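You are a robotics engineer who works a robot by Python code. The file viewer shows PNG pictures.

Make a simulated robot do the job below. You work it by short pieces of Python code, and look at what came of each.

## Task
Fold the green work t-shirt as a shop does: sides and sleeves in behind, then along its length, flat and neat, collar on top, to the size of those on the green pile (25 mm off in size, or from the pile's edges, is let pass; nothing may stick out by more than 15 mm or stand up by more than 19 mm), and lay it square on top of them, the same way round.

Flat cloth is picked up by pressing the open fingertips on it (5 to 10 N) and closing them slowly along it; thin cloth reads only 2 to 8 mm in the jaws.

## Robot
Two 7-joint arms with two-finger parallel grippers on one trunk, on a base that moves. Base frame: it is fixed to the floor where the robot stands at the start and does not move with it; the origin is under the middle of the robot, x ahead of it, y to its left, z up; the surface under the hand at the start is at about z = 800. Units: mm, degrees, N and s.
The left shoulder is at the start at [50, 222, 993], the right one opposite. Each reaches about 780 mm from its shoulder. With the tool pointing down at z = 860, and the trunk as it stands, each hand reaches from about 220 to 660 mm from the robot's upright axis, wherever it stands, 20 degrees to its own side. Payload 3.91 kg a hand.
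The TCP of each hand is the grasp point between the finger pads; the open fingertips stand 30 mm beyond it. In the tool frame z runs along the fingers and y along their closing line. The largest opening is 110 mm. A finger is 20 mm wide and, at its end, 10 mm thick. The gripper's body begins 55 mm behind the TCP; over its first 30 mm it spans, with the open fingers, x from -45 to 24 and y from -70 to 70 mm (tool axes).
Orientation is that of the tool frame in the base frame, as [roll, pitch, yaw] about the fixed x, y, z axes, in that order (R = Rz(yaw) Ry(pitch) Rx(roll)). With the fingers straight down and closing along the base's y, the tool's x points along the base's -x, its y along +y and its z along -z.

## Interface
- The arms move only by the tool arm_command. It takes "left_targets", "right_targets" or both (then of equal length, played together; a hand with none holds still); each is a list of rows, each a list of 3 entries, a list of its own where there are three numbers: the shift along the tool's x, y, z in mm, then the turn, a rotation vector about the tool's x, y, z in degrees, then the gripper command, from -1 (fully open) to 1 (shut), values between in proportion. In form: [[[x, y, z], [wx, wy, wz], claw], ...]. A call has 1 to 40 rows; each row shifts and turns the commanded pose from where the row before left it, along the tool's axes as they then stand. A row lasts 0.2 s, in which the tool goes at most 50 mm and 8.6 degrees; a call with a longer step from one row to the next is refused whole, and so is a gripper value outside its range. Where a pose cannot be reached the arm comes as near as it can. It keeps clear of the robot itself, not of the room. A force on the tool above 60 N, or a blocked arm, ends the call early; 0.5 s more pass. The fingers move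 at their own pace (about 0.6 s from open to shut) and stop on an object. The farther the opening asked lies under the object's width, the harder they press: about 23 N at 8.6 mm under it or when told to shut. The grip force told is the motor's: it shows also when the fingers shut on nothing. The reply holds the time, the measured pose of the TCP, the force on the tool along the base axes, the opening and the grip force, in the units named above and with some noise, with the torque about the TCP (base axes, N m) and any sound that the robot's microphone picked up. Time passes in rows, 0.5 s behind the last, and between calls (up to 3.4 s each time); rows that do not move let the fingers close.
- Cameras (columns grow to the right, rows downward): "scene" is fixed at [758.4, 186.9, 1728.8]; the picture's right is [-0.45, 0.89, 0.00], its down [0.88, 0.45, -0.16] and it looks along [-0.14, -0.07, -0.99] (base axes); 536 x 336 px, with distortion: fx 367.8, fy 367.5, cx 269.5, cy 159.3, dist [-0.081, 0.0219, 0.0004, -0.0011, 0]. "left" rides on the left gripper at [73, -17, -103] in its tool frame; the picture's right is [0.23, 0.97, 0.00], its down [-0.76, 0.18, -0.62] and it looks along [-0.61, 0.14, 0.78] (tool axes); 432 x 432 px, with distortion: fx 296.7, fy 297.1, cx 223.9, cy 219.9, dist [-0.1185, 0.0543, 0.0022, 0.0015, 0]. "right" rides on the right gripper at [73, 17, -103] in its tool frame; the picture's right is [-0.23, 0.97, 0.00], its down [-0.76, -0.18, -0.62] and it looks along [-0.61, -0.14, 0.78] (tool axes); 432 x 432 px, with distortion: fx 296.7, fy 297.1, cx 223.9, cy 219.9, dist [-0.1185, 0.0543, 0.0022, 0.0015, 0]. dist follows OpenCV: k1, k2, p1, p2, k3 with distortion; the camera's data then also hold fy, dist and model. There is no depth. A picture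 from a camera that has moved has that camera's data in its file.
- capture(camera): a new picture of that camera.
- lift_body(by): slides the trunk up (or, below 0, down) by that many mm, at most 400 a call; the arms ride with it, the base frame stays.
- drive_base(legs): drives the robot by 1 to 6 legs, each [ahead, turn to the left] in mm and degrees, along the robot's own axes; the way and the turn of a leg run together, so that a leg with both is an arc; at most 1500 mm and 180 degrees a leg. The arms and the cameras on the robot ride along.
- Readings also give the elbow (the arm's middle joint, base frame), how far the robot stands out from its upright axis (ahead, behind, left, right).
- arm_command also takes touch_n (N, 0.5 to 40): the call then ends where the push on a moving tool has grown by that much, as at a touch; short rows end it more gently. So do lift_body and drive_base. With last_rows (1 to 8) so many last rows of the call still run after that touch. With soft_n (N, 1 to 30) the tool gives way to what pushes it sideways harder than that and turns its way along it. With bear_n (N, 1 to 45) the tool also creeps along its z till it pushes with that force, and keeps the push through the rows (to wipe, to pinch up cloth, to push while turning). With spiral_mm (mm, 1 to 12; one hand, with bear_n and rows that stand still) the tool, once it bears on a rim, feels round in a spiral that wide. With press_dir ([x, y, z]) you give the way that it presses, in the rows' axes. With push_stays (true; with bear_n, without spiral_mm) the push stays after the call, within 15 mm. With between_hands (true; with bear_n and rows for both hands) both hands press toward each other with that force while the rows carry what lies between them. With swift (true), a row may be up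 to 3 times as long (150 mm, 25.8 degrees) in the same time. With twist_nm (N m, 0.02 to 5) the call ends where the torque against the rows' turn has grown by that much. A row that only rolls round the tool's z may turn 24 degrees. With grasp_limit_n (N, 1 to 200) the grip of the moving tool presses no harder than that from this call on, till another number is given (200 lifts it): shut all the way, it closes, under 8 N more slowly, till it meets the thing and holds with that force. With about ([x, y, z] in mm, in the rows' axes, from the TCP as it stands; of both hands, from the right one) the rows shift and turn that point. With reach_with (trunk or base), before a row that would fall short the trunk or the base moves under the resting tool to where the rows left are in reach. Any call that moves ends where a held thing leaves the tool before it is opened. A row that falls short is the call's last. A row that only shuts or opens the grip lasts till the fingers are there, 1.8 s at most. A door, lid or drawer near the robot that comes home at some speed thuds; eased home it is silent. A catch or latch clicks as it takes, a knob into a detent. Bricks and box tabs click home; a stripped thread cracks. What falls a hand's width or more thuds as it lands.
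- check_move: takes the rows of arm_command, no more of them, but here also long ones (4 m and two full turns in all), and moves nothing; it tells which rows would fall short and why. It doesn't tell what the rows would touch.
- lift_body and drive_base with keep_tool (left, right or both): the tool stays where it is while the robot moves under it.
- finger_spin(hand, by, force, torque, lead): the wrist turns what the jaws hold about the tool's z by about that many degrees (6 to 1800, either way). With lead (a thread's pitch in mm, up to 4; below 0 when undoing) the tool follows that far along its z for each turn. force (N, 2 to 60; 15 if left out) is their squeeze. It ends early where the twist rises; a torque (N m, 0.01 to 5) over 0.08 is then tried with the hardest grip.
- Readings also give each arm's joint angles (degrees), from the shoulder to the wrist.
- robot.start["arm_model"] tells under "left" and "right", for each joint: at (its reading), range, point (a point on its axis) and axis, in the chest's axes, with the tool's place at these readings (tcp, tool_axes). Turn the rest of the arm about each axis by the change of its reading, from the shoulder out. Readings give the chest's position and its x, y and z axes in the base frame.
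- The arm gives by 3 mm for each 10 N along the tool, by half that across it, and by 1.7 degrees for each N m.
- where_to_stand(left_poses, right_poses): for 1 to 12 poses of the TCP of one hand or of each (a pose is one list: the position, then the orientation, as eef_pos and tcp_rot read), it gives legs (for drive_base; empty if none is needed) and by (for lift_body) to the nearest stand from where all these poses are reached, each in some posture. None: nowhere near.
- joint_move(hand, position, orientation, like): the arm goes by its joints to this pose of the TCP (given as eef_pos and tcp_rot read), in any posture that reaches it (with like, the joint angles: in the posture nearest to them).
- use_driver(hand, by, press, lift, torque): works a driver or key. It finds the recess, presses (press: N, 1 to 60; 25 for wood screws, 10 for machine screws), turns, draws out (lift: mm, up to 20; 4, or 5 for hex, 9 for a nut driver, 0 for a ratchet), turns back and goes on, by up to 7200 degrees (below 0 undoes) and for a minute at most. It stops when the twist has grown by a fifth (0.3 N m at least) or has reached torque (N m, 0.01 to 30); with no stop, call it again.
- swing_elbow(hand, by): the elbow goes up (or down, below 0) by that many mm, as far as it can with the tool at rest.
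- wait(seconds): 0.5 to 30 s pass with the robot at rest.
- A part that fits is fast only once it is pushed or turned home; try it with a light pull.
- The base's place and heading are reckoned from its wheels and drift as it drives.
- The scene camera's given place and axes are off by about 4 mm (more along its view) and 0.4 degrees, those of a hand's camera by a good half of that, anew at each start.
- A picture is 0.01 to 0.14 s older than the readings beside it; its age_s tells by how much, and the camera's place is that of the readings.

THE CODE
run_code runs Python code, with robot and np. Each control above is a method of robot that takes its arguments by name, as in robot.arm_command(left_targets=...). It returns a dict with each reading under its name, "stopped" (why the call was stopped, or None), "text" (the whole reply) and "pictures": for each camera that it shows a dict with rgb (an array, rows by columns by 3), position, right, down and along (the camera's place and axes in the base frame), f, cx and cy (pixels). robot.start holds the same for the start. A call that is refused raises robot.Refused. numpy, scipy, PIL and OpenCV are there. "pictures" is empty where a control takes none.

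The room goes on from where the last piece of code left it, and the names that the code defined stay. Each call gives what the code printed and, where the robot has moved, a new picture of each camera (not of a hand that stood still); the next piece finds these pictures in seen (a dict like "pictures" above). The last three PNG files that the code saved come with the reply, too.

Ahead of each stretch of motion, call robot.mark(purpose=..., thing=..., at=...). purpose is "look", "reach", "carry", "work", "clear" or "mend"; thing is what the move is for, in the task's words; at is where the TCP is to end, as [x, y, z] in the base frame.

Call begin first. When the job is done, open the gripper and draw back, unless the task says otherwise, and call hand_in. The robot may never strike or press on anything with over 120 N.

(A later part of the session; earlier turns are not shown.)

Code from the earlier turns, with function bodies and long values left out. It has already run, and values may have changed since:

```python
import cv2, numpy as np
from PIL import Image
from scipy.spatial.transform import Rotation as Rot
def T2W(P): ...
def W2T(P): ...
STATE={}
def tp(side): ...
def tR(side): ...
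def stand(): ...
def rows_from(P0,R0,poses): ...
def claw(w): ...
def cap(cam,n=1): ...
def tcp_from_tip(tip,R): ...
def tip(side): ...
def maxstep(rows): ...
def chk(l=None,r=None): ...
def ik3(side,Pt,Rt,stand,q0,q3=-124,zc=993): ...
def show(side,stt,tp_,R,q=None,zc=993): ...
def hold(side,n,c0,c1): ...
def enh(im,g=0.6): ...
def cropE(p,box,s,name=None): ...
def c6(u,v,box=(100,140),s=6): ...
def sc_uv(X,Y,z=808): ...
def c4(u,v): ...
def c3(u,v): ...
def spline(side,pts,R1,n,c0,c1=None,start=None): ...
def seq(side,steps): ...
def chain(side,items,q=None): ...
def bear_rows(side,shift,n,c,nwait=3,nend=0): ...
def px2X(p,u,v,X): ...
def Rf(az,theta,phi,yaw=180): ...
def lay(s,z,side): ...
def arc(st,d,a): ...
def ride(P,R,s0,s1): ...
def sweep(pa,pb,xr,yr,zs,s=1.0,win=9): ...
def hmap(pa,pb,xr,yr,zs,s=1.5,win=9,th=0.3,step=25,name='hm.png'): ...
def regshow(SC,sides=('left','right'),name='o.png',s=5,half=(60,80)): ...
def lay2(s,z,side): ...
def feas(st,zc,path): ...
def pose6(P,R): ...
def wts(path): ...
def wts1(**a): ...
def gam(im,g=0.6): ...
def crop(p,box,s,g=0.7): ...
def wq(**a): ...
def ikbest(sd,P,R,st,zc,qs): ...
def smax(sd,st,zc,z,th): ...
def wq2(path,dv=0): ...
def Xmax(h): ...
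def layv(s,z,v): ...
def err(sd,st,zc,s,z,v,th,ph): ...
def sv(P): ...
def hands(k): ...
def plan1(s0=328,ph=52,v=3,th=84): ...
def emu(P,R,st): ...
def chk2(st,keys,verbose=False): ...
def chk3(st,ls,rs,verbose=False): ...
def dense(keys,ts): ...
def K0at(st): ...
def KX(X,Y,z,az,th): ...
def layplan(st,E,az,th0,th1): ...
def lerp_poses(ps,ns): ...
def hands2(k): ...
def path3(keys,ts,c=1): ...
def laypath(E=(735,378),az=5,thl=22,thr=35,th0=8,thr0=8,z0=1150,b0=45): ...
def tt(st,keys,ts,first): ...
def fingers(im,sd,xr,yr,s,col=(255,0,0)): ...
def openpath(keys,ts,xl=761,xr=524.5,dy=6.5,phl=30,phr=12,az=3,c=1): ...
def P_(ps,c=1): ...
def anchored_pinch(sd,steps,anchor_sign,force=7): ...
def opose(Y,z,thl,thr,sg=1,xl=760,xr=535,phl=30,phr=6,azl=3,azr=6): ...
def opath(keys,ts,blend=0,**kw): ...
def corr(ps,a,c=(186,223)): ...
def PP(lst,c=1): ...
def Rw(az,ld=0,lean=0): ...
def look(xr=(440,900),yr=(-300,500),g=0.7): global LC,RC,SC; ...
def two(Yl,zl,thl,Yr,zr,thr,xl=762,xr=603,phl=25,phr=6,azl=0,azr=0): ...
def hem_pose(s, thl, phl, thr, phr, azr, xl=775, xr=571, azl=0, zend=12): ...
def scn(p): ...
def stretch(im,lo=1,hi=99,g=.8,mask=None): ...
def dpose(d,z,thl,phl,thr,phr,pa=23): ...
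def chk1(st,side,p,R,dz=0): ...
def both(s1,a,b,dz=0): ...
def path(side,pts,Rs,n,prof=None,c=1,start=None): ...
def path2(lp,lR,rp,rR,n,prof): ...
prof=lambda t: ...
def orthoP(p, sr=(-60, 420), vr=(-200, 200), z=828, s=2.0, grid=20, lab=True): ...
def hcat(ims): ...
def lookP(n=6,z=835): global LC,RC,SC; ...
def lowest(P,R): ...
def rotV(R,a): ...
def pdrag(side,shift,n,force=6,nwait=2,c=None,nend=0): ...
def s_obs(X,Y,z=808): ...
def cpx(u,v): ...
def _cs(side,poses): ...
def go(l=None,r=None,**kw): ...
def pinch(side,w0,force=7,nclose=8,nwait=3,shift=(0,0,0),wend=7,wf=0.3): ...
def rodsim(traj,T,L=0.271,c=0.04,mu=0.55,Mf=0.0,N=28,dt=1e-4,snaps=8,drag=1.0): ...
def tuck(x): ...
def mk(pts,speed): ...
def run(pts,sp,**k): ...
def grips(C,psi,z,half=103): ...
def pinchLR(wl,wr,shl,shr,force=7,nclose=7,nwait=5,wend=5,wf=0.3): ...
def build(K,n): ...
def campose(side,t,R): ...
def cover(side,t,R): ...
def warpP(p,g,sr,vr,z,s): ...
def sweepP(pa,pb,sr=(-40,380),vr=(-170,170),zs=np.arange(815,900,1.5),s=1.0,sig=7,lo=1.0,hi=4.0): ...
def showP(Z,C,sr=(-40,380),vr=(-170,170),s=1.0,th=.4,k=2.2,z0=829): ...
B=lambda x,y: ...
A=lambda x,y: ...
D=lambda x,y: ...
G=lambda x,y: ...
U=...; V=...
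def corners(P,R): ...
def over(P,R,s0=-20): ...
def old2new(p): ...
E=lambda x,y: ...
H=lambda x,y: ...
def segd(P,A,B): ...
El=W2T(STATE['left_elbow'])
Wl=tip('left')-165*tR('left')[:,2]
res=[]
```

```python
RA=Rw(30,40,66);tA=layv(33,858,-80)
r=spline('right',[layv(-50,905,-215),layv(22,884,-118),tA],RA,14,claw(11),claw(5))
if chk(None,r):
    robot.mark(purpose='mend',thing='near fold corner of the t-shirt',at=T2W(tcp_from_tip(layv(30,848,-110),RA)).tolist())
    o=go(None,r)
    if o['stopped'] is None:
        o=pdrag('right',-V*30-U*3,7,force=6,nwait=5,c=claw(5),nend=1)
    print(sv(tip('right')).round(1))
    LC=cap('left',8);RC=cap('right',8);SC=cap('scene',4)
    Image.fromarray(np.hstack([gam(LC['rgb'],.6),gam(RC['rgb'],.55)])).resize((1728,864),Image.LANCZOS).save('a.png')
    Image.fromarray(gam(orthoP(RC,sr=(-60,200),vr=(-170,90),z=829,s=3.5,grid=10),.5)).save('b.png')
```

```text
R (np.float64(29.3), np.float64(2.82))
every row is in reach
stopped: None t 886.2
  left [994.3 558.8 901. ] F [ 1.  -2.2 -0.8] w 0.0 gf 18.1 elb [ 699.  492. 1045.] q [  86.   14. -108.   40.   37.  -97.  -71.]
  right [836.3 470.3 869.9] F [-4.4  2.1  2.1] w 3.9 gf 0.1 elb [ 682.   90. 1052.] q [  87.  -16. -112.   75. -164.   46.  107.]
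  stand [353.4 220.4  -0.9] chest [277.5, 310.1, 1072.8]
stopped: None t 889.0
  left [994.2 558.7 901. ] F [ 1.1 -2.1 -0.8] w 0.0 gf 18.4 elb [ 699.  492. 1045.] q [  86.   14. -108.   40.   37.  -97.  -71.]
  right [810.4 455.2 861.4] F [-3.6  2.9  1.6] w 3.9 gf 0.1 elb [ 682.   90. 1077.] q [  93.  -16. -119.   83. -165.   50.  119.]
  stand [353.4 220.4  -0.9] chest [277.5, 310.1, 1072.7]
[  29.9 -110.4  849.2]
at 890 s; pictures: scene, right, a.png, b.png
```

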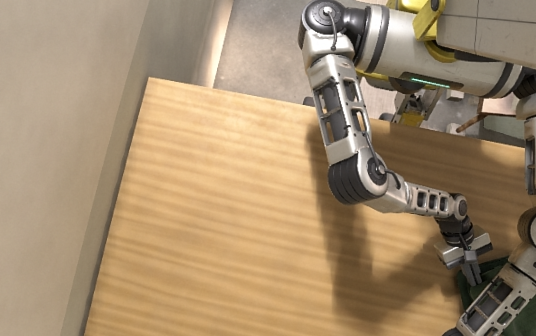

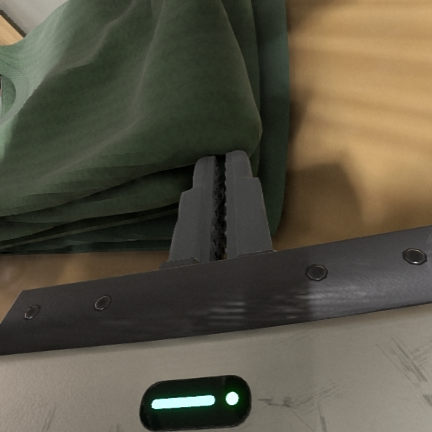

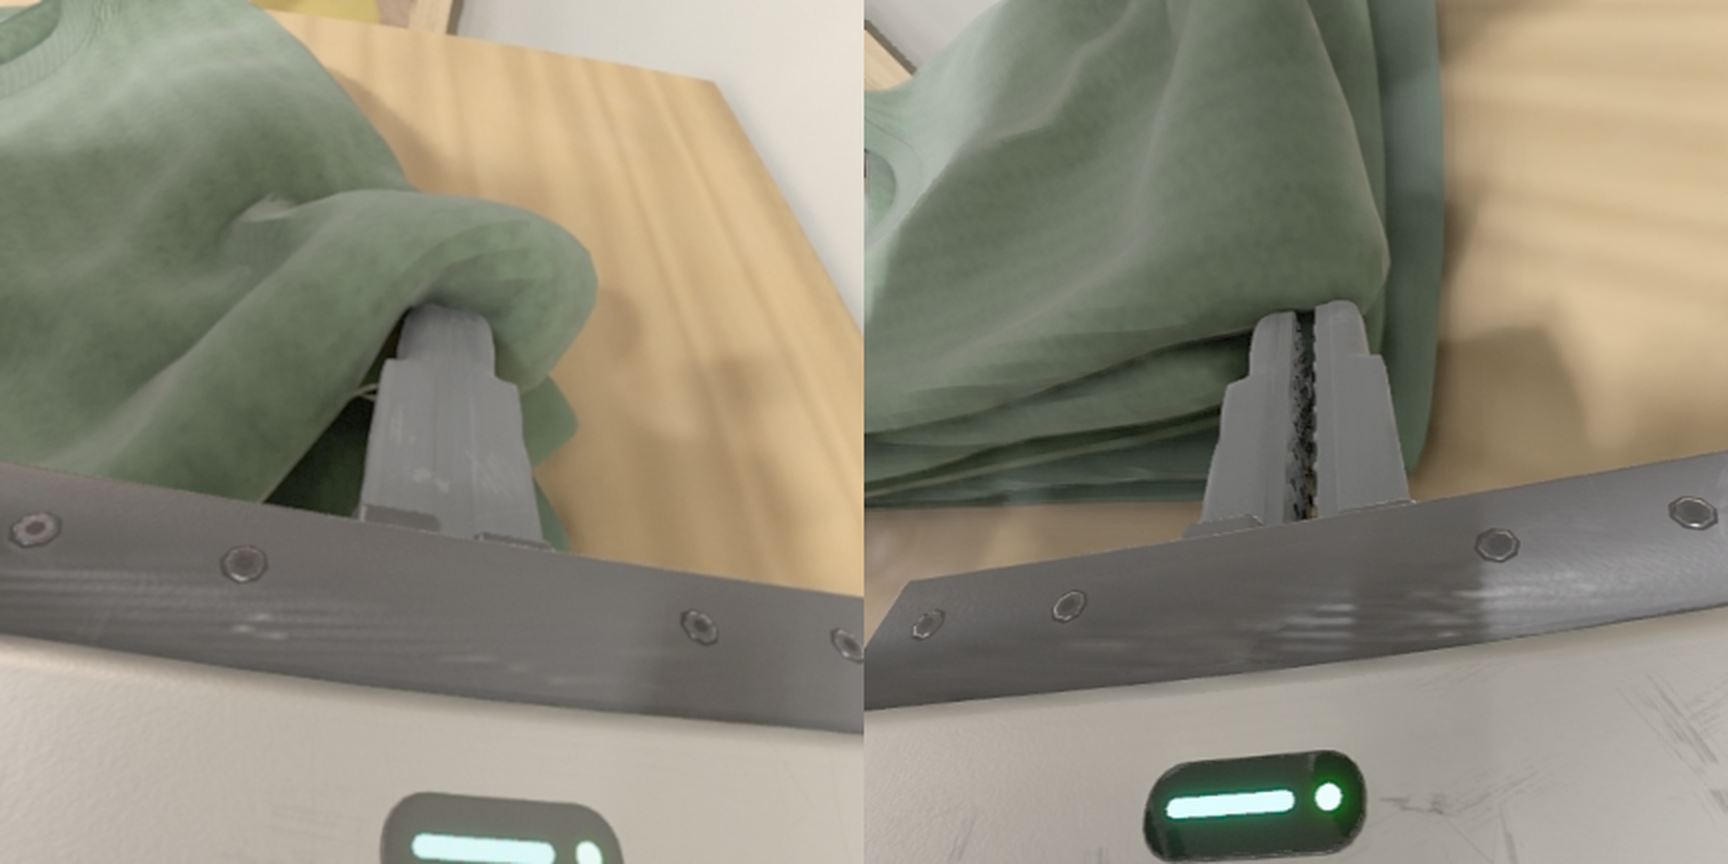

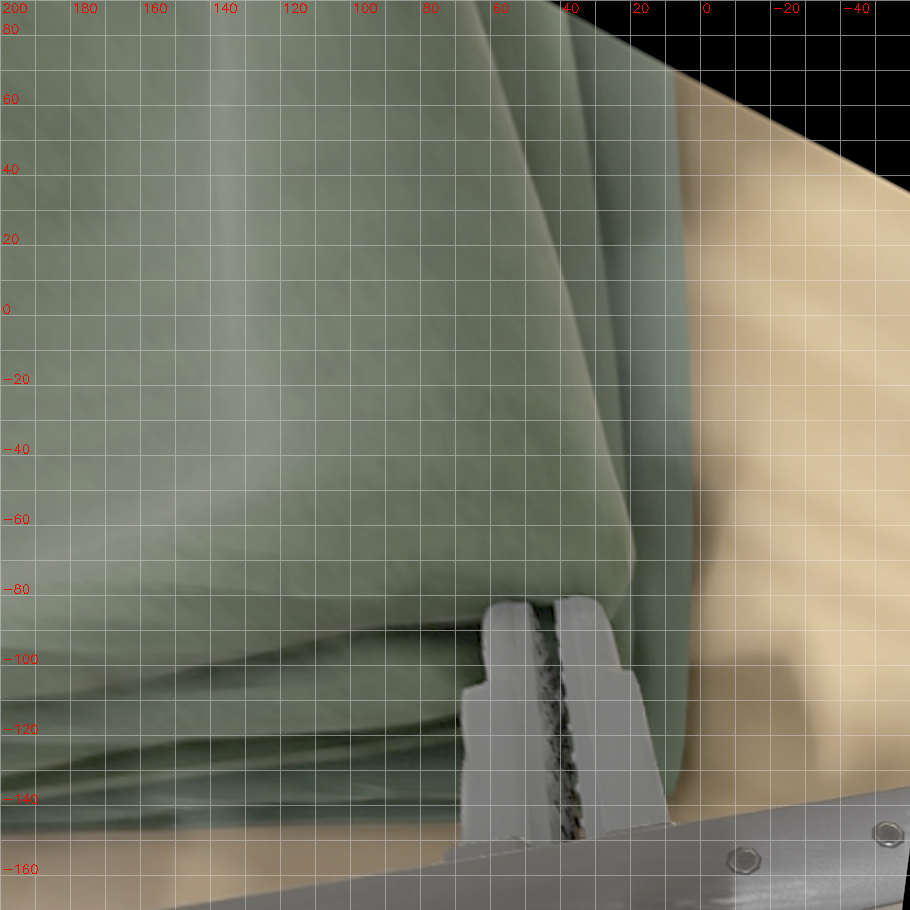

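```python
for az,ld,le,s,v in [(30,40,66,40,-60),(20,40,64,40,-60),(14,38,62,40,-60),(20,40,64,38,-52),(14,34,64,38,-52)]:
    RA=Rw(az,ld,le)
    r=seq('right',[(layv(31,874,-108),RA,2,5),(layv(s,874,v-12),RA,3,5),(layv(s,846,v),RA,3,5)])
    print(az,ld,le,s,v,over(*r[-1][:2]));chk(None,r)
print(STATE.get('right_mean force'),o['text'][-600:])
```

```text
30 40 66 40 -60 (835, 829)
R (np.float64(12.5), np.float64(0.06))
right hand would fall short: row 5 (row 5: the arm would meet the other arm; short by 11.0 mm and 0.0 degrees; the last pose is in reach with the trunk moved by 50.0 mm; with reach_with the robot looks for a place from which the rows are in reach)
20 40 64 40 -60 (834, 824)
R (np.float64(13.0), np.float64(5.13))
right hand would fall short: row 5 (row 5: the arm would meet the other arm; short by 6.0 mm and 0.0 degrees; another posture of the arm reaches the last pose; with reach_with the robot looks for a place from which the rows are in reach)
14 38 62 40 -60 (837, 824)
R (np.float64(13.5), np.float64(7.78))
right hand would fall short: row 5 (row 5: the arm would meet the other arm; short by 8.0 mm and 0.0 degrees; the last pose is in reach with the trunk moved by 50.0 mm; with reach_with the robot looks for a place from which the rows are in reach)
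20 40 64 38 -52 (834, 824)
R (np.float64(14.9), np.float64(5.13))
right hand would fall short: row 5 (row 5: the arm would meet the other arm; short by 13.0 mm and 0.0 degrees; the last pose is in reach with the trunk moved by 50.0 mm; with reach_with the robot looks for a place from which the rows are in reach)
14 34 64 38 -52 (834, 824)
R (np.float64(14.9), np.float64(6.91))
right hand would fall short: row 5 (row 5: the arm would meet the other arm; short by 12.0 mm and 0.0 degrees; the last pose is in reach with the trunk moved by 50.0 mm; with reach_with the robot looks for a place from which the rows are in reach)
[-3.47, -2.65, 5.72] [651.2, 663.2, 861.4]
right_tcp_rot: [-158.8, -64.2, 32.8]
right_wrist_force: [-4.3, 1.8, 1.6]
right_moment: [-0.08, 0.11, -0.26]
right_width: 3.9
right_finger_force: 0.1
right_joint angles: [92.8, -15.7, -119.0, 83.4, -165.4, 49.8, 118.8]
right_elbow: [630.0, 277.0, 1077.0]
right joints allow a turn about the tool's z of: [50.0, -310.0]
trunk travel left (down, up): [-315.0, 167.0]
robot x, y, heading: [277.9, 310.2, 15.3]
stands out: [680.0, 290.0, 380.0, 290.0]
chest position: [277.5, 310.1, 1072.7]
chest axes: [[0.9645, 0.2639, 0.0], [-0.2639, 0.9645, 0.0], [0.0, 0.0, 1.0]]
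stops so far: 2
at 890 s; pictures: scene
```

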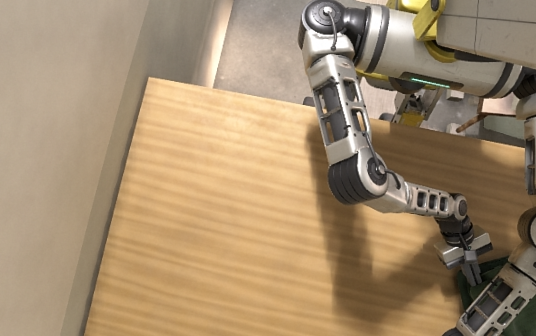

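```python
RA=Rw(22,40,64)
r=seq('right',[(layv(30,876,-116),Rw(26,40,65),2,5),(layv(34,884,-97),RA,2,5),(layv(39,873,-77),RA,2,5),(layv(42,854,-63),RA,2,5)])
c=corners(*r[-1][:2]);print(c[c[:,2].argsort()[:3]].round())
if chk(None,r):
    o=go(None,r)
    o=pdrag('right',np.zeros(3),1,force=8,nwait=6,c=claw(5),nend=0);print(STATE.get('right_mean force'))
    print(sv(tip('right')).round(1))
    LC=cap('left',8);RC=cap('right',8);SC=cap('scene',4)
    Image.fromarray(np.hstack([gam(LC['rgb'],.6),gam(RC['rgb'],.55)])).resize((1728,864),Image.LANCZOS).save('a.png')
```

```text
[[ -39. -148.  833.]
 [  -6. -153.  843.]
 [ -47. -174.  847.]]
R (np.float64(13.9), np.float64(2.09))
right hand would fall short: row 6, 7, 8 (row 6: the arm would meet the other arm; short by 5.0 mm and 0.0 degrees; the last pose is in reach with the trunk moved by 50.0 mm; with reach_with the robot looks for a place from which the rows are in reach)
at 890 s; pictures: scene
```

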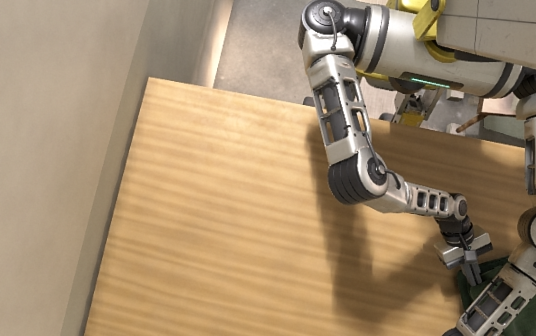

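```python
from scipy.spatial.transform import Slerp
def rpath(RA,s=40,v=-63):
    sl=Slerp([0,1],Rot.from_matrix([tR('right'),RA]));f=lambda t:sl(t).as_matrix()
    return seq('right',[(layv(30,876,-116),f(.4),2,5),(layv(33,884,-97),f(.8),2,5),(layv(s-3,873,v-14),RA,2,5),(layv(s,854,v),RA,2,5)])
for az,ld,le in [(20,40,68),(10,40,64),(0,40,60),(5,45,64),(15,45,68),(-10,40,58),(25,40,70)]:
    RA=Rw(az,ld,le);r=rpath(RA)
    a={'right_targets':rows_from(tp('right'),tR('right'),r)}
    P=tcp_from_tip(layv(40,846,-63),RA);c=corners(P,RA)
    print(az,ld,le,maxstep(a['right_targets']),c[c[:,2].argsort()[:2]].round().tolist(),robot.check_move(**a)['text'][:110])
```

```text
20 40 68 (np.float64(13.5), np.float64(2.05)) [[-38.0, -147.0, 816.0], [-6.0, -153.0, 828.0]] every row is in reach
10 40 64 (np.float64(13.9), np.float64(4.03)) [[-28.0, -156.0, 817.0], [-36.0, -182.0, 830.0]] every row is in reach
0 40 60 (np.float64(14.2), np.float64(6.13)) [[-17.0, -164.0, 820.0], [-24.0, -189.0, 835.0]] every row is in reach
5 45 64 (np.float64(13.9), np.float64(5.68)) [[-24.0, -157.0, 812.0], [-35.0, -182.0, 825.0]] every row is in reach
15 45 68 (np.float64(13.5), np.float64(3.76)) [[-35.0, -148.0, 809.0], [-46.0, -173.0, 820.0]] right hand would fall short: row 5, 6, 7, 8 (row 5: joint 5 at its end (1 is at the shoulder); short by 7.0 mm
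-10 40 58 (np.float64(14.4), np.float64(8.16)) [[-4.0, -171.0, 821.0], [-11.0, -195.0, 837.0]] right hand would fall short: row 5, 6 (row 5: the arm would meet the other arm; short by 9.0 mm and 3.0 degree
25 40 70 (np.float64(13.3), np.float64(1.28)) [[-43.0, -143.0, 817.0], [-10.0, -150.0, 826.0]] right hand would fall short: row 7, 8 (row 7: joint 2, 5 at its end (1 is at the shoulder); short by 13.0 mm a
at 890 s; pictures: scene
```

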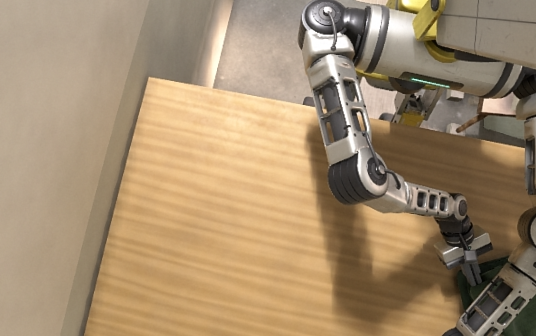

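```python
RA=Rw(6,40,62);r=rpath(RA)
if chk(None,r):
    o=go(None,r)
    o=pdrag('right',np.zeros(3),1,force=8,nwait=6,c=claw(5),nend=0);print(STATE.get('right_mean force'))
    print(sv(tip('right')).round(1))
    LC=cap('left',8);RC=cap('right',8);SC=cap('scene',4)
    Image.fromarray(np.hstack([gam(LC['rgb'],.6),gam(RC['rgb'],.55)])).resize((1728,864),Image.LANCZOS).save('a.png')
```

```text
R (np.float64(14.0), np.float64(4.88))
every row is in reach
stopped: None t 891.6
  left [993.7 558.1 901.9] F [ 0.8 -1.7 -1. ] w 0.0 gf 17.9 elb [ 700.  490. 1046.] q [  86.   14. -108.   40.   37.  -97.  -70.]
  right [848.8 483.4 873.7] F [-6.2 -2.4 12.3] w 3.1 gf 0.1 elb [ 676.  108. 1060.] q [  88.  -19. -112.   68. -154.   41.  124.]
  stand [353.4 220.3  -0.9] chest [276.8, 309.3, 1074.7]
stopped: None t 893.1
  left [994.  558.6 901.6] F [ 0.6 -1.6 -1.2] w 0.0 gf 17.8 elb [ 700.  490. 1045.] q [  86.   14. -108.   40.   37.  -97.  -70.]
  right [849.5 483.7 874.4] F [-5.5 -0.8  7.7] w 3.5 gf 0.0 elb [ 676.  108. 1061.] q [  89.  -19. -112.   68. -153.   41.  124.]
  stand [353.5 220.3  -0.9] chest [277.1, 309.7, 1074.5]
[-4.52, -2.64, 9.05]
[ 40.6 -64.1 860.4]
at 893 s; pictures: scene, right, a.png
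```

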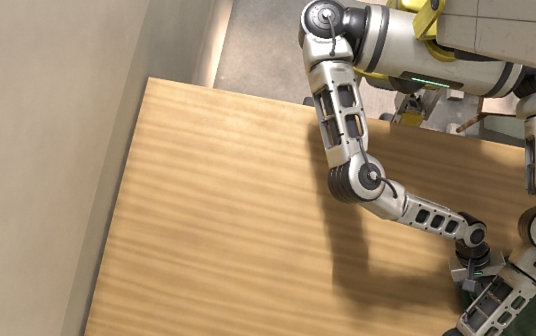

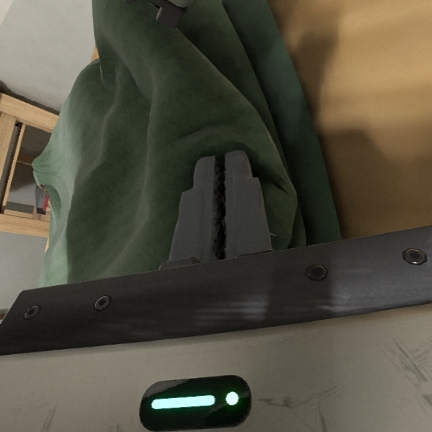

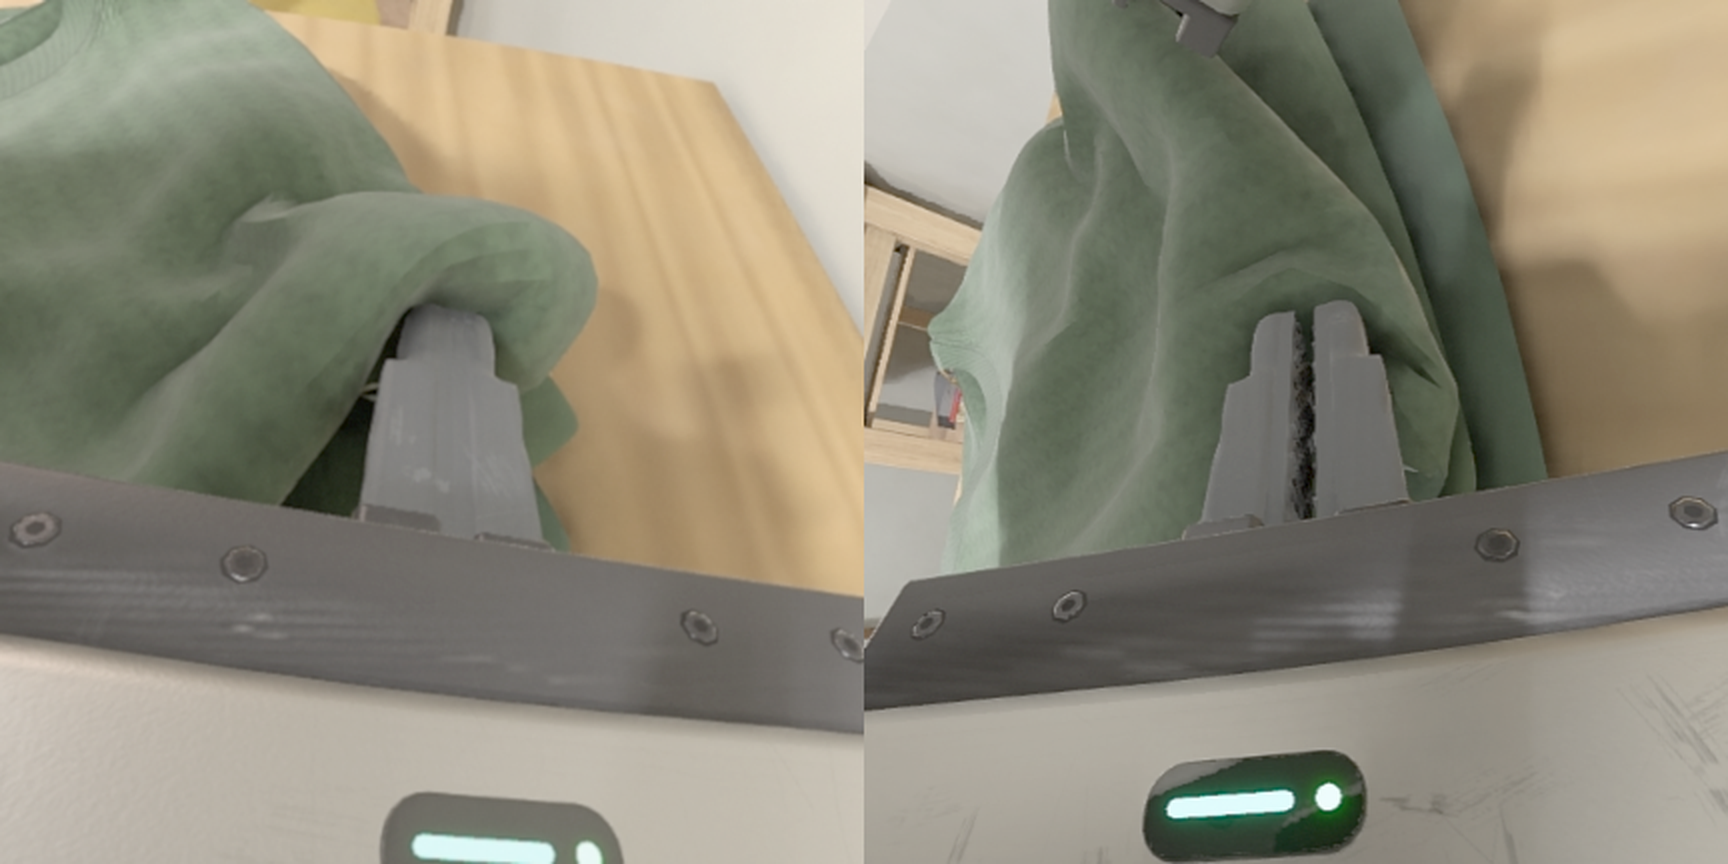

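```python
o=pdrag('right',-V*25-U*6,7,force=8,nwait=1,c=claw(5),nend=1)
print(sv(tip('right')).round(1))
LC=cap('left',8);RC=cap('right',8);SC=cap('scene',4)
Image.fromarray(np.hstack([gam(LC['rgb'],.6),gam(RC['rgb'],.55)])).resize((1728,864),Image.LANCZOS).save('a.png')
Image.fromarray(gam(orthoP(RC,sr=(-60,200),vr=(-170,90),z=825,s=3.5,grid=10),.5)).save('b.png')
```

```text
stopped: None t 895.1
  left [994.1 558.6 901.2] F [ 0.6 -1.8 -1. ] w 0.0 gf 18.4 elb [ 700.  490. 1045.] q [  86.   14. -108.   40.   37.  -97.  -70.]
  right [832.6 468.8 872.1] F [-0.1  2.1  6.2] w 3.5 gf 0.0 elb [ 683.   91. 1060.] q [  88.  -16. -111.   76. -157.   46.  127.]
  stand [353.5 220.3  -0.9] chest [277.3, 310.0, 1074.5]
[ 33.5 -85.4 858.3]
at 895 s; pictures: scene, right, a.png, b.png
```

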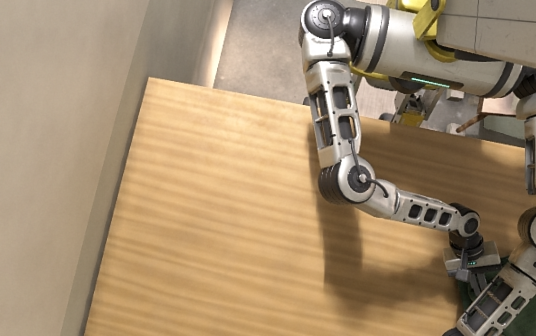

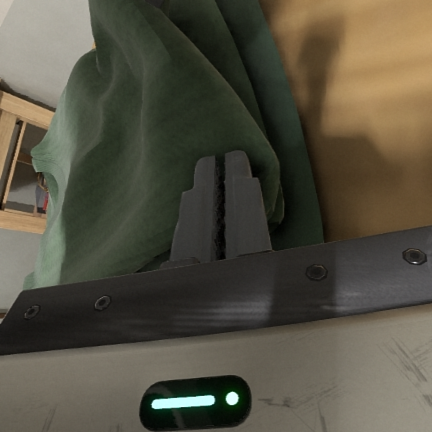

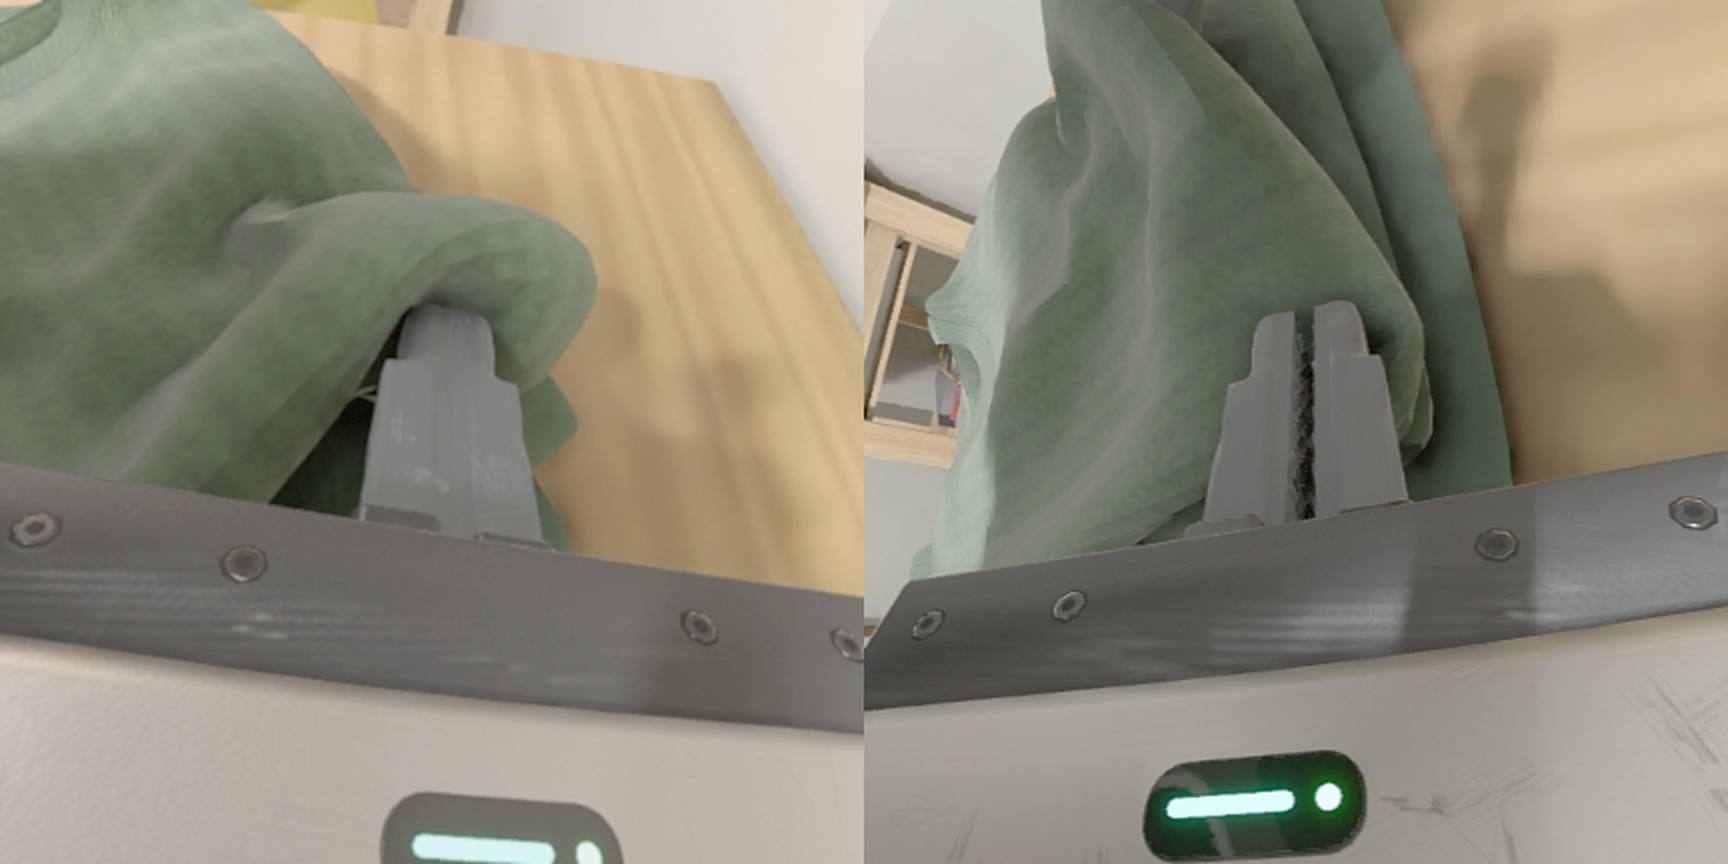

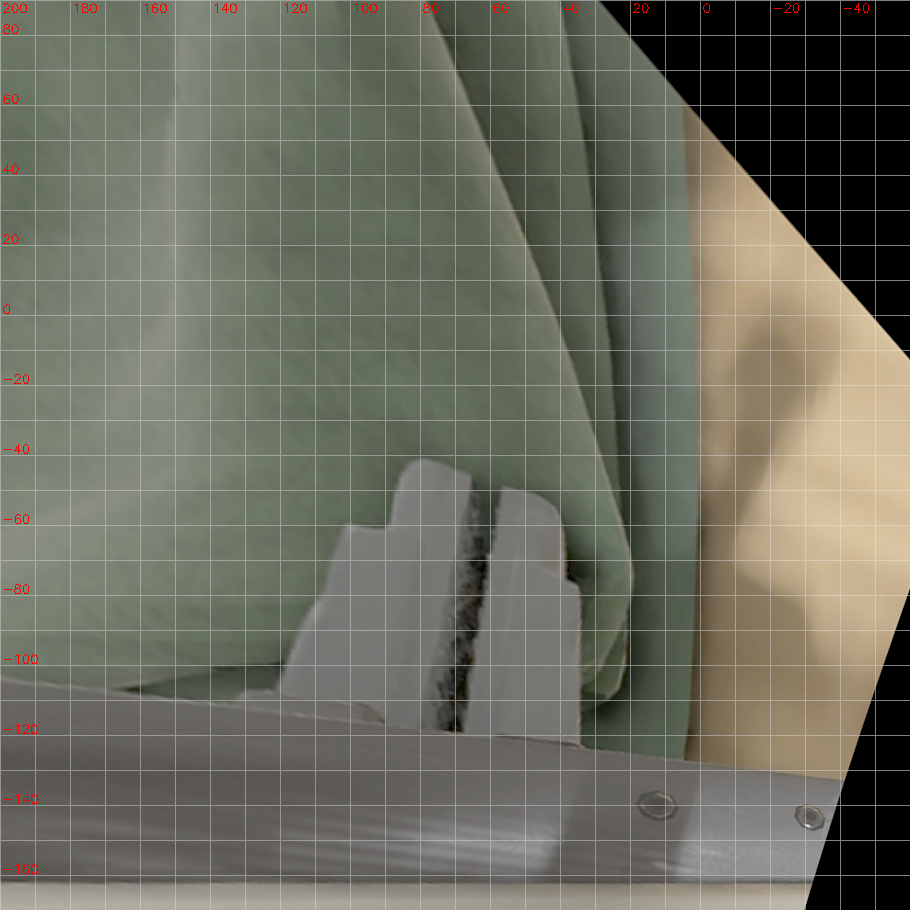

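```python
RE=Rw(73,73,70)
l=seq('left',[(layv(76,884,128),RE,7,0)])
print([over(p,R,10) for p,R,c in l][-1])
if chk(l):
    robot.mark(purpose='mend',thing='tucked corner of the t-shirt',at=T2W(tcp_from_tip(layv(76,884,128),RE)).tolist())
    o=go(l);LC=cap('left',8);RC=cap('right',8)
    Image.fromarray(np.hstack([gam(LC['rgb'],.6),gam(RC['rgb'],.55)])).resize((1728,864),Image.LANCZOS).save('a.png')
    print(sv(tip('left')).round(1))
```

```text
(871, 871)
L (np.float64(5.5), np.float64(0.78))
every row is in reach
stopped: None t 897.8
  left [1024.3  581.5  893.5] F [ 3.1 -1.2 -1.5] w 0.0 gf 17.5 elb [ 700.  476. 1032.] q [  83.   11. -109.   28.   34.  -85.  -75.]
  right [832.2 468.8 872.1] F [0.  1.5 5.9] w 3.5 gf 0.1 elb [ 683.   91. 1060.] q [  88.  -16. -111.   76. -157.   46.  127.]
  stand [353.5 220.3  -0.9] chest [277.4, 309.9, 1074.5]
[ 75.8 128.  883.2]
at 898 s; pictures: scene, left, a.png
```

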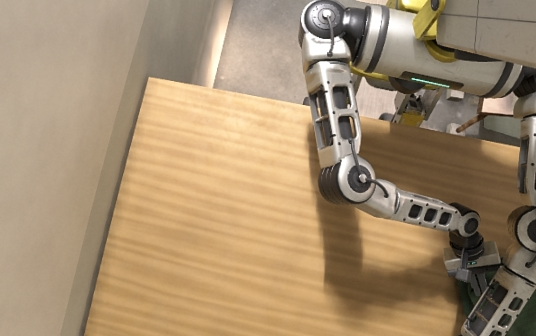

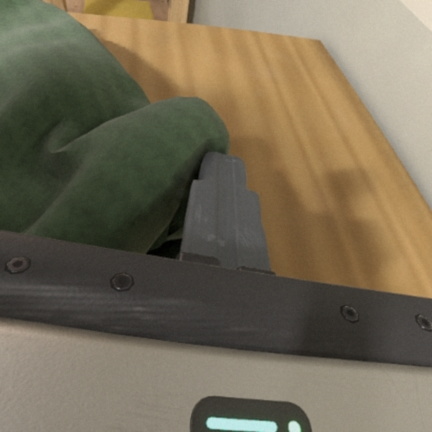

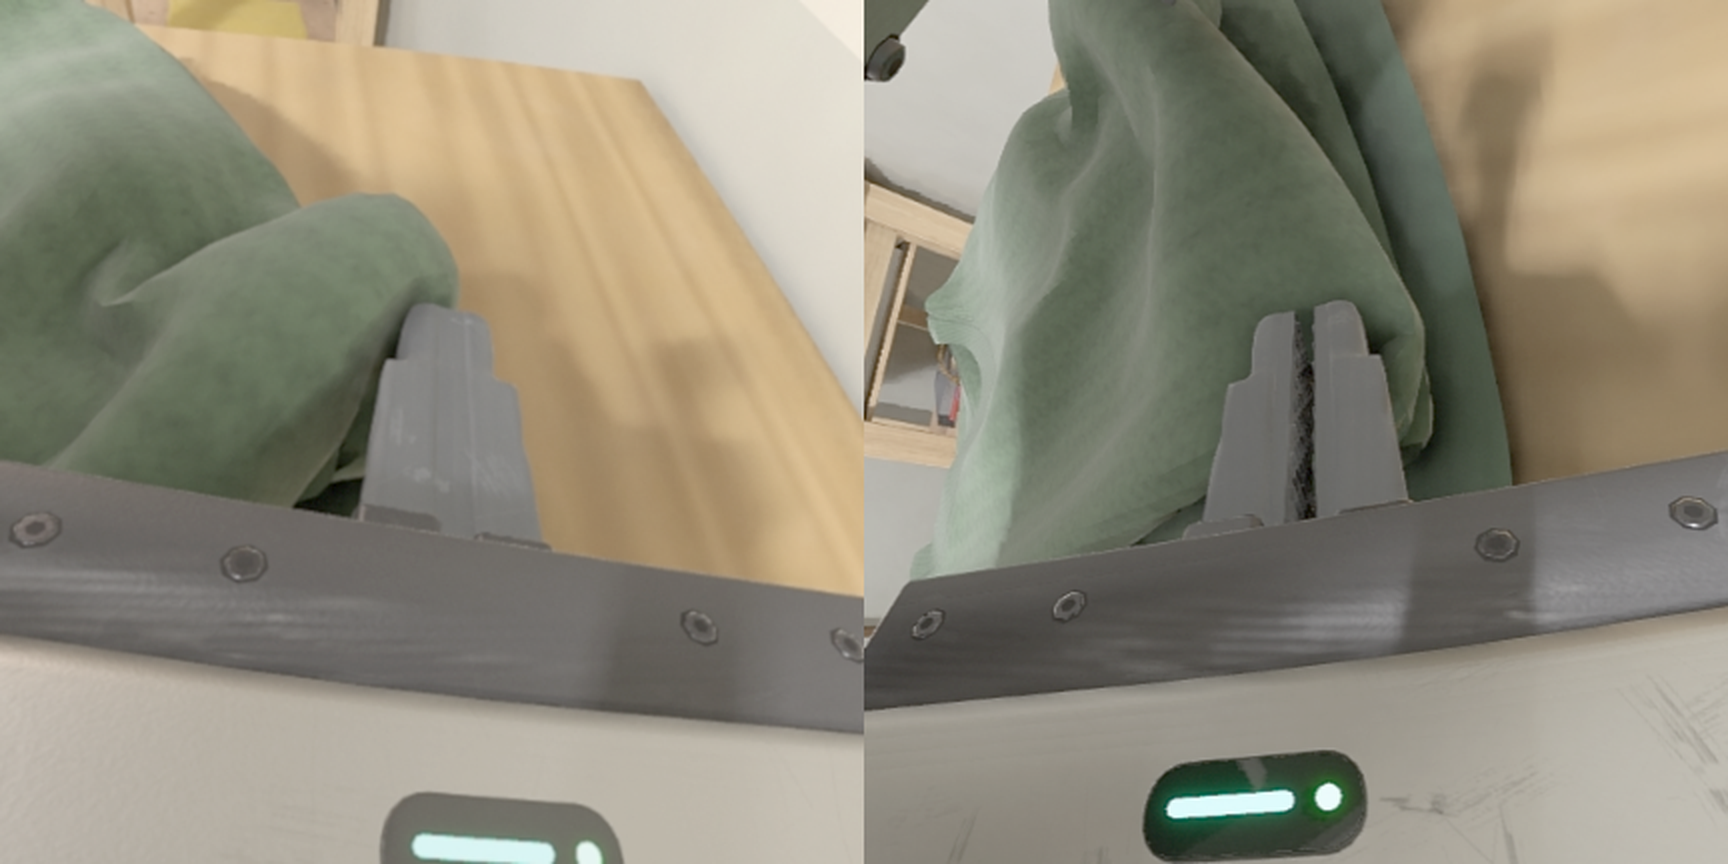

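```python
RK=Rw(80,80,68)
l=seq('left',[(layv(62,876,88),Rw(77,77,69),4,0),(layv(50,856,52),RK,4,0)])
print([over(p,R,10) for p,R,c in l][-3:])
if chk(l):
    o=go(l,touch_n=7);LC=cap('left',12);RC=cap('right',8);LC9=LC
    Image.fromarray(np.hstack([gam(LC['rgb'],.5),gam(RC['rgb'],.55)])).resize((1728,864),Image.LANCZOS).save('a.png')
    print(sv(tip('left')).round(1),sv(W2T(LC['position'])).round())
```

```text
[(855, 855), (851, 851), (910, 846)]
L (np.float64(10.4), np.float64(1.07))
left hand would fall short: row 8 (row 8: the arm would meet the other arm; short by 10.0 mm and 1.0 degrees; the last pose is in reach with the trunk moved by -50.0 mm; with reach_with the robot looks for a place from which the rows are in reach)
at 898 s; pictures: scene
```

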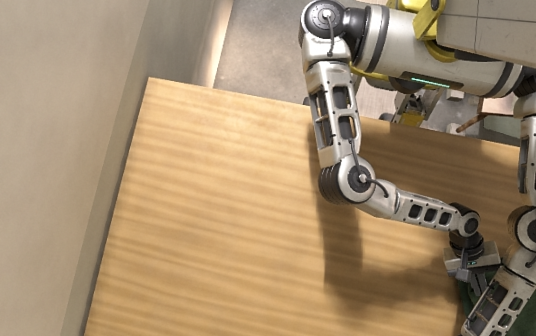

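```python
for az,le in [(78,58),(78,50),(72,54),(66,54),(84,52),(72,46)]:
    RK=Rw(az,az,le);sl=Slerp([0,1],Rot.from_matrix([tR('left'),RK]))
    l=seq('left',[(layv(62,876,88),sl(.55).as_matrix(),4,0),(layv(50,856,54),RK,4,0),(layv(62,846,56),RK,2,0),(layv(66,846,90),RK,3,0)])
    a={'left_targets':rows_from(tp('left'),tR('left'),l)};print(az,le,over(*l[9][:2],10),over(*l[-1][:2],10),robot.check_move(**a)['text'][:120])
```

```text
78 58 (853, 853) (853, 853) every row is in reach
78 50 (866, 866) (866, 866) every row is in reach
72 54 (860, 860) (860, 860) every row is in reach
66 54 (860, 860) (860, 860) every row is in reach
84 52 (863, 863) (863, 863) every row is in reach
72 46 (873, 873) (873, 873) every row is in reach
at 898 s; pictures: scene
```

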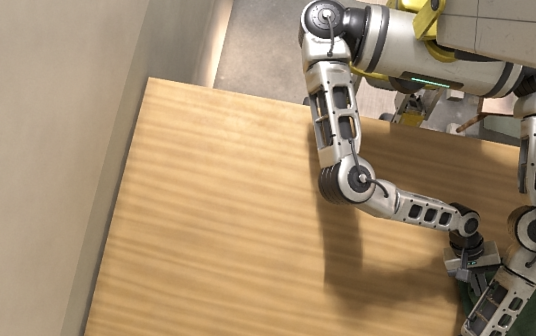

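```python
RK=Rw(81,81,55);sl=Slerp([0,1],Rot.from_matrix([tR('left'),RK]))
l=seq('left',[(layv(60,876,86),sl(.55).as_matrix(),4,0),(layv(44,851,50),RK,4,0)])
if chk(l):
    o=go(l);LC=cap('left',12);RC=cap('right',8);LC9=LC
    Image.fromarray(np.hstack([gam(LC['rgb'],.5),gam(RC['rgb'],.55)])).resize((1728,864),Image.LANCZOS).save('a.png')
    Image.fromarray(gam(orthoP(LC,sr=(-10,150),vr=(-10,170),z=842,s=5,grid=10),.45)).save('b.png')
    print(sv(tip('left')).round(1),sv(W2T(LC['position'])).round())
```

```text
L (np.float64(10.8), np.float64(2.34))
every row is in reach
stopped: None t 899.8
  left [969.4 524.4 868.7] F [ 2.9 -0.6  0.8] w 0.0 gf 18.1 elb [ 696.  503. 1039.] q [  84.   16. -100.   47.   43. -101.  -66.]
  right [832.1 469.  872.1] F [-0.   2.1  6. ] w 3.5 gf 0.1 elb [ 683.   91. 1060.] q [  88.  -16. -111.   76. -157.   46.  127.]
  stand [353.4 220.4  -0.9] chest [277.3, 310.0, 1074.5]
[ 44.1  49.9 851.5] [ -4.  -0. 989.]
at 900 s; pictures: scene, left, a.png, b.png
```

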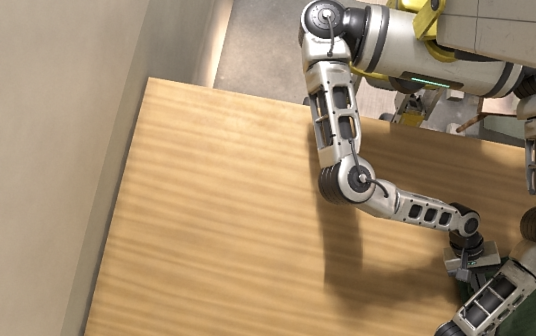

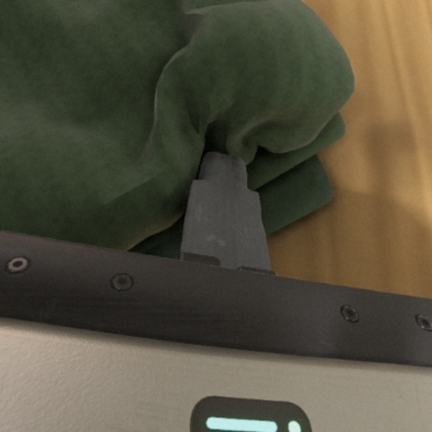

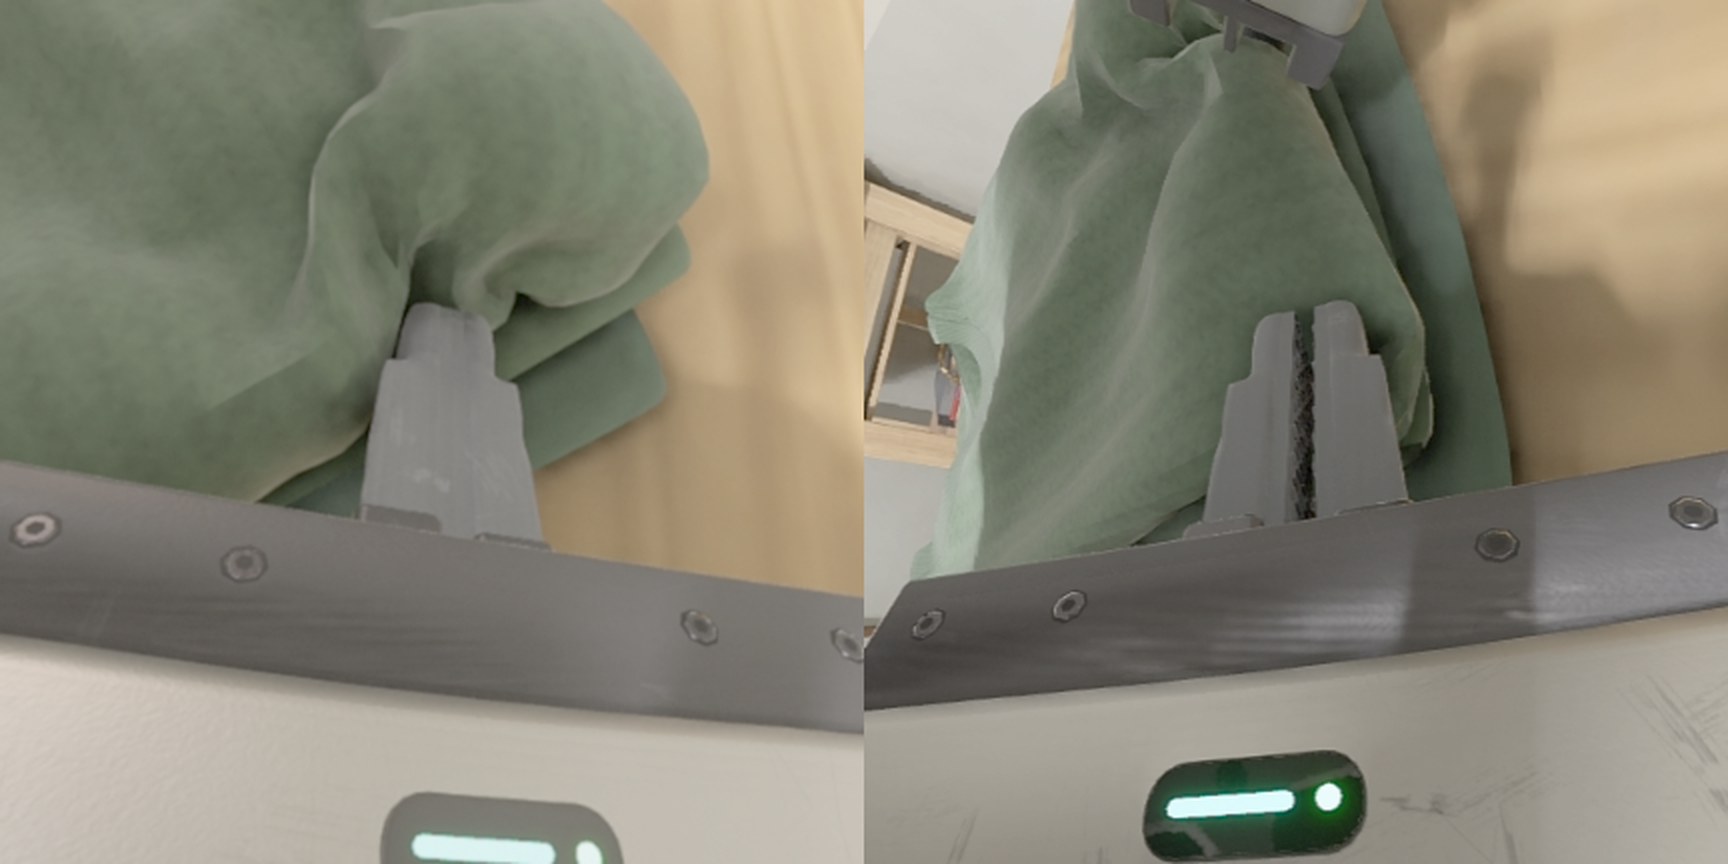

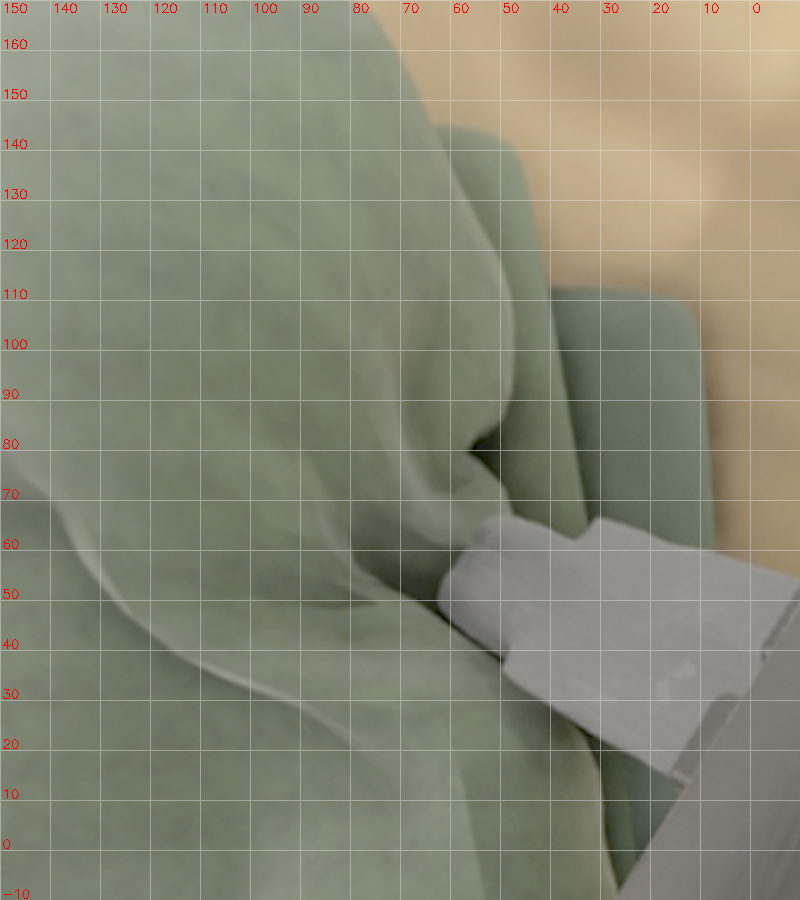

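```python
PTS={'fn':(20,-137),'ff':(40,150),'sn':(340,-137),'sf':(360,137),'mid':(190,0)}
tL=layv(150,1015,-20);RLv=Rw(24,24,42);cover('left',tL,RLv)
t1=tip('left')-22*tR('left')[:,2]+[0,0,22]
l=seq('left',[(t1,tR('left'),3,0)])+spline('left',[layv(70,960,15),tL],RLv,12,claw(0.3),claw(100),start=(t1,tR('left')))
if chk(l):
    robot.mark(purpose='look',thing='green work t-shirt',at=T2W(tcp_from_tip(tL,RLv)).tolist())
    o=go(l);LC=cap('left',12);RC=cap('right',8);SC=cap('scene',6);LC10=LC
    Image.fromarray(np.hstack([gam(LC['rgb'],.6),gam(RC['rgb'],.55)])).resize((1728,864),Image.LANCZOS).save('a.png')
    Image.fromarray(gam(orthoP(LC,sr=(-40,420),vr=(-120,200),z=850,s=3.2,grid=20),.6)).save('b.png')
    print(sv(tip('left')).round(1),sv(W2T(LC['position'])).round())
```

```text
left cam [ 166.  -55. 1164.] {'fn': (293, 329), 'ff': (316, 87), 'sn': (-3, 281), 'sf': (40, 27), 'mid': (167, 179)}
L (np.float64(20.8), np.float64(5.8))
every row is in reach
stopped: None t 903.6
  left [ 849.7  610.5 1036.9] F [ 1.3 -0.3  0.7] w 99.8 gf 0.0 elb [ 506.  721. 1103.] q [ 106.   74.  -89.  112.   64.  -84. -119.]
  right [832.1 468.9 872.1] F [-1.4  3.4  5.7] w 3.5 gf 0.1 elb [ 683.   91. 1060.] q [  88.  -16. -111.   76. -157.   46.  127.]
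  stand [353.4 220.4  -0.9] chest [277.3, 309.9, 1074.4]
[ 149.7  -19.4 1014.7] [ 166.  -55. 1163.]
at 904 s; pictures: scene, left, a.png, b.png
```

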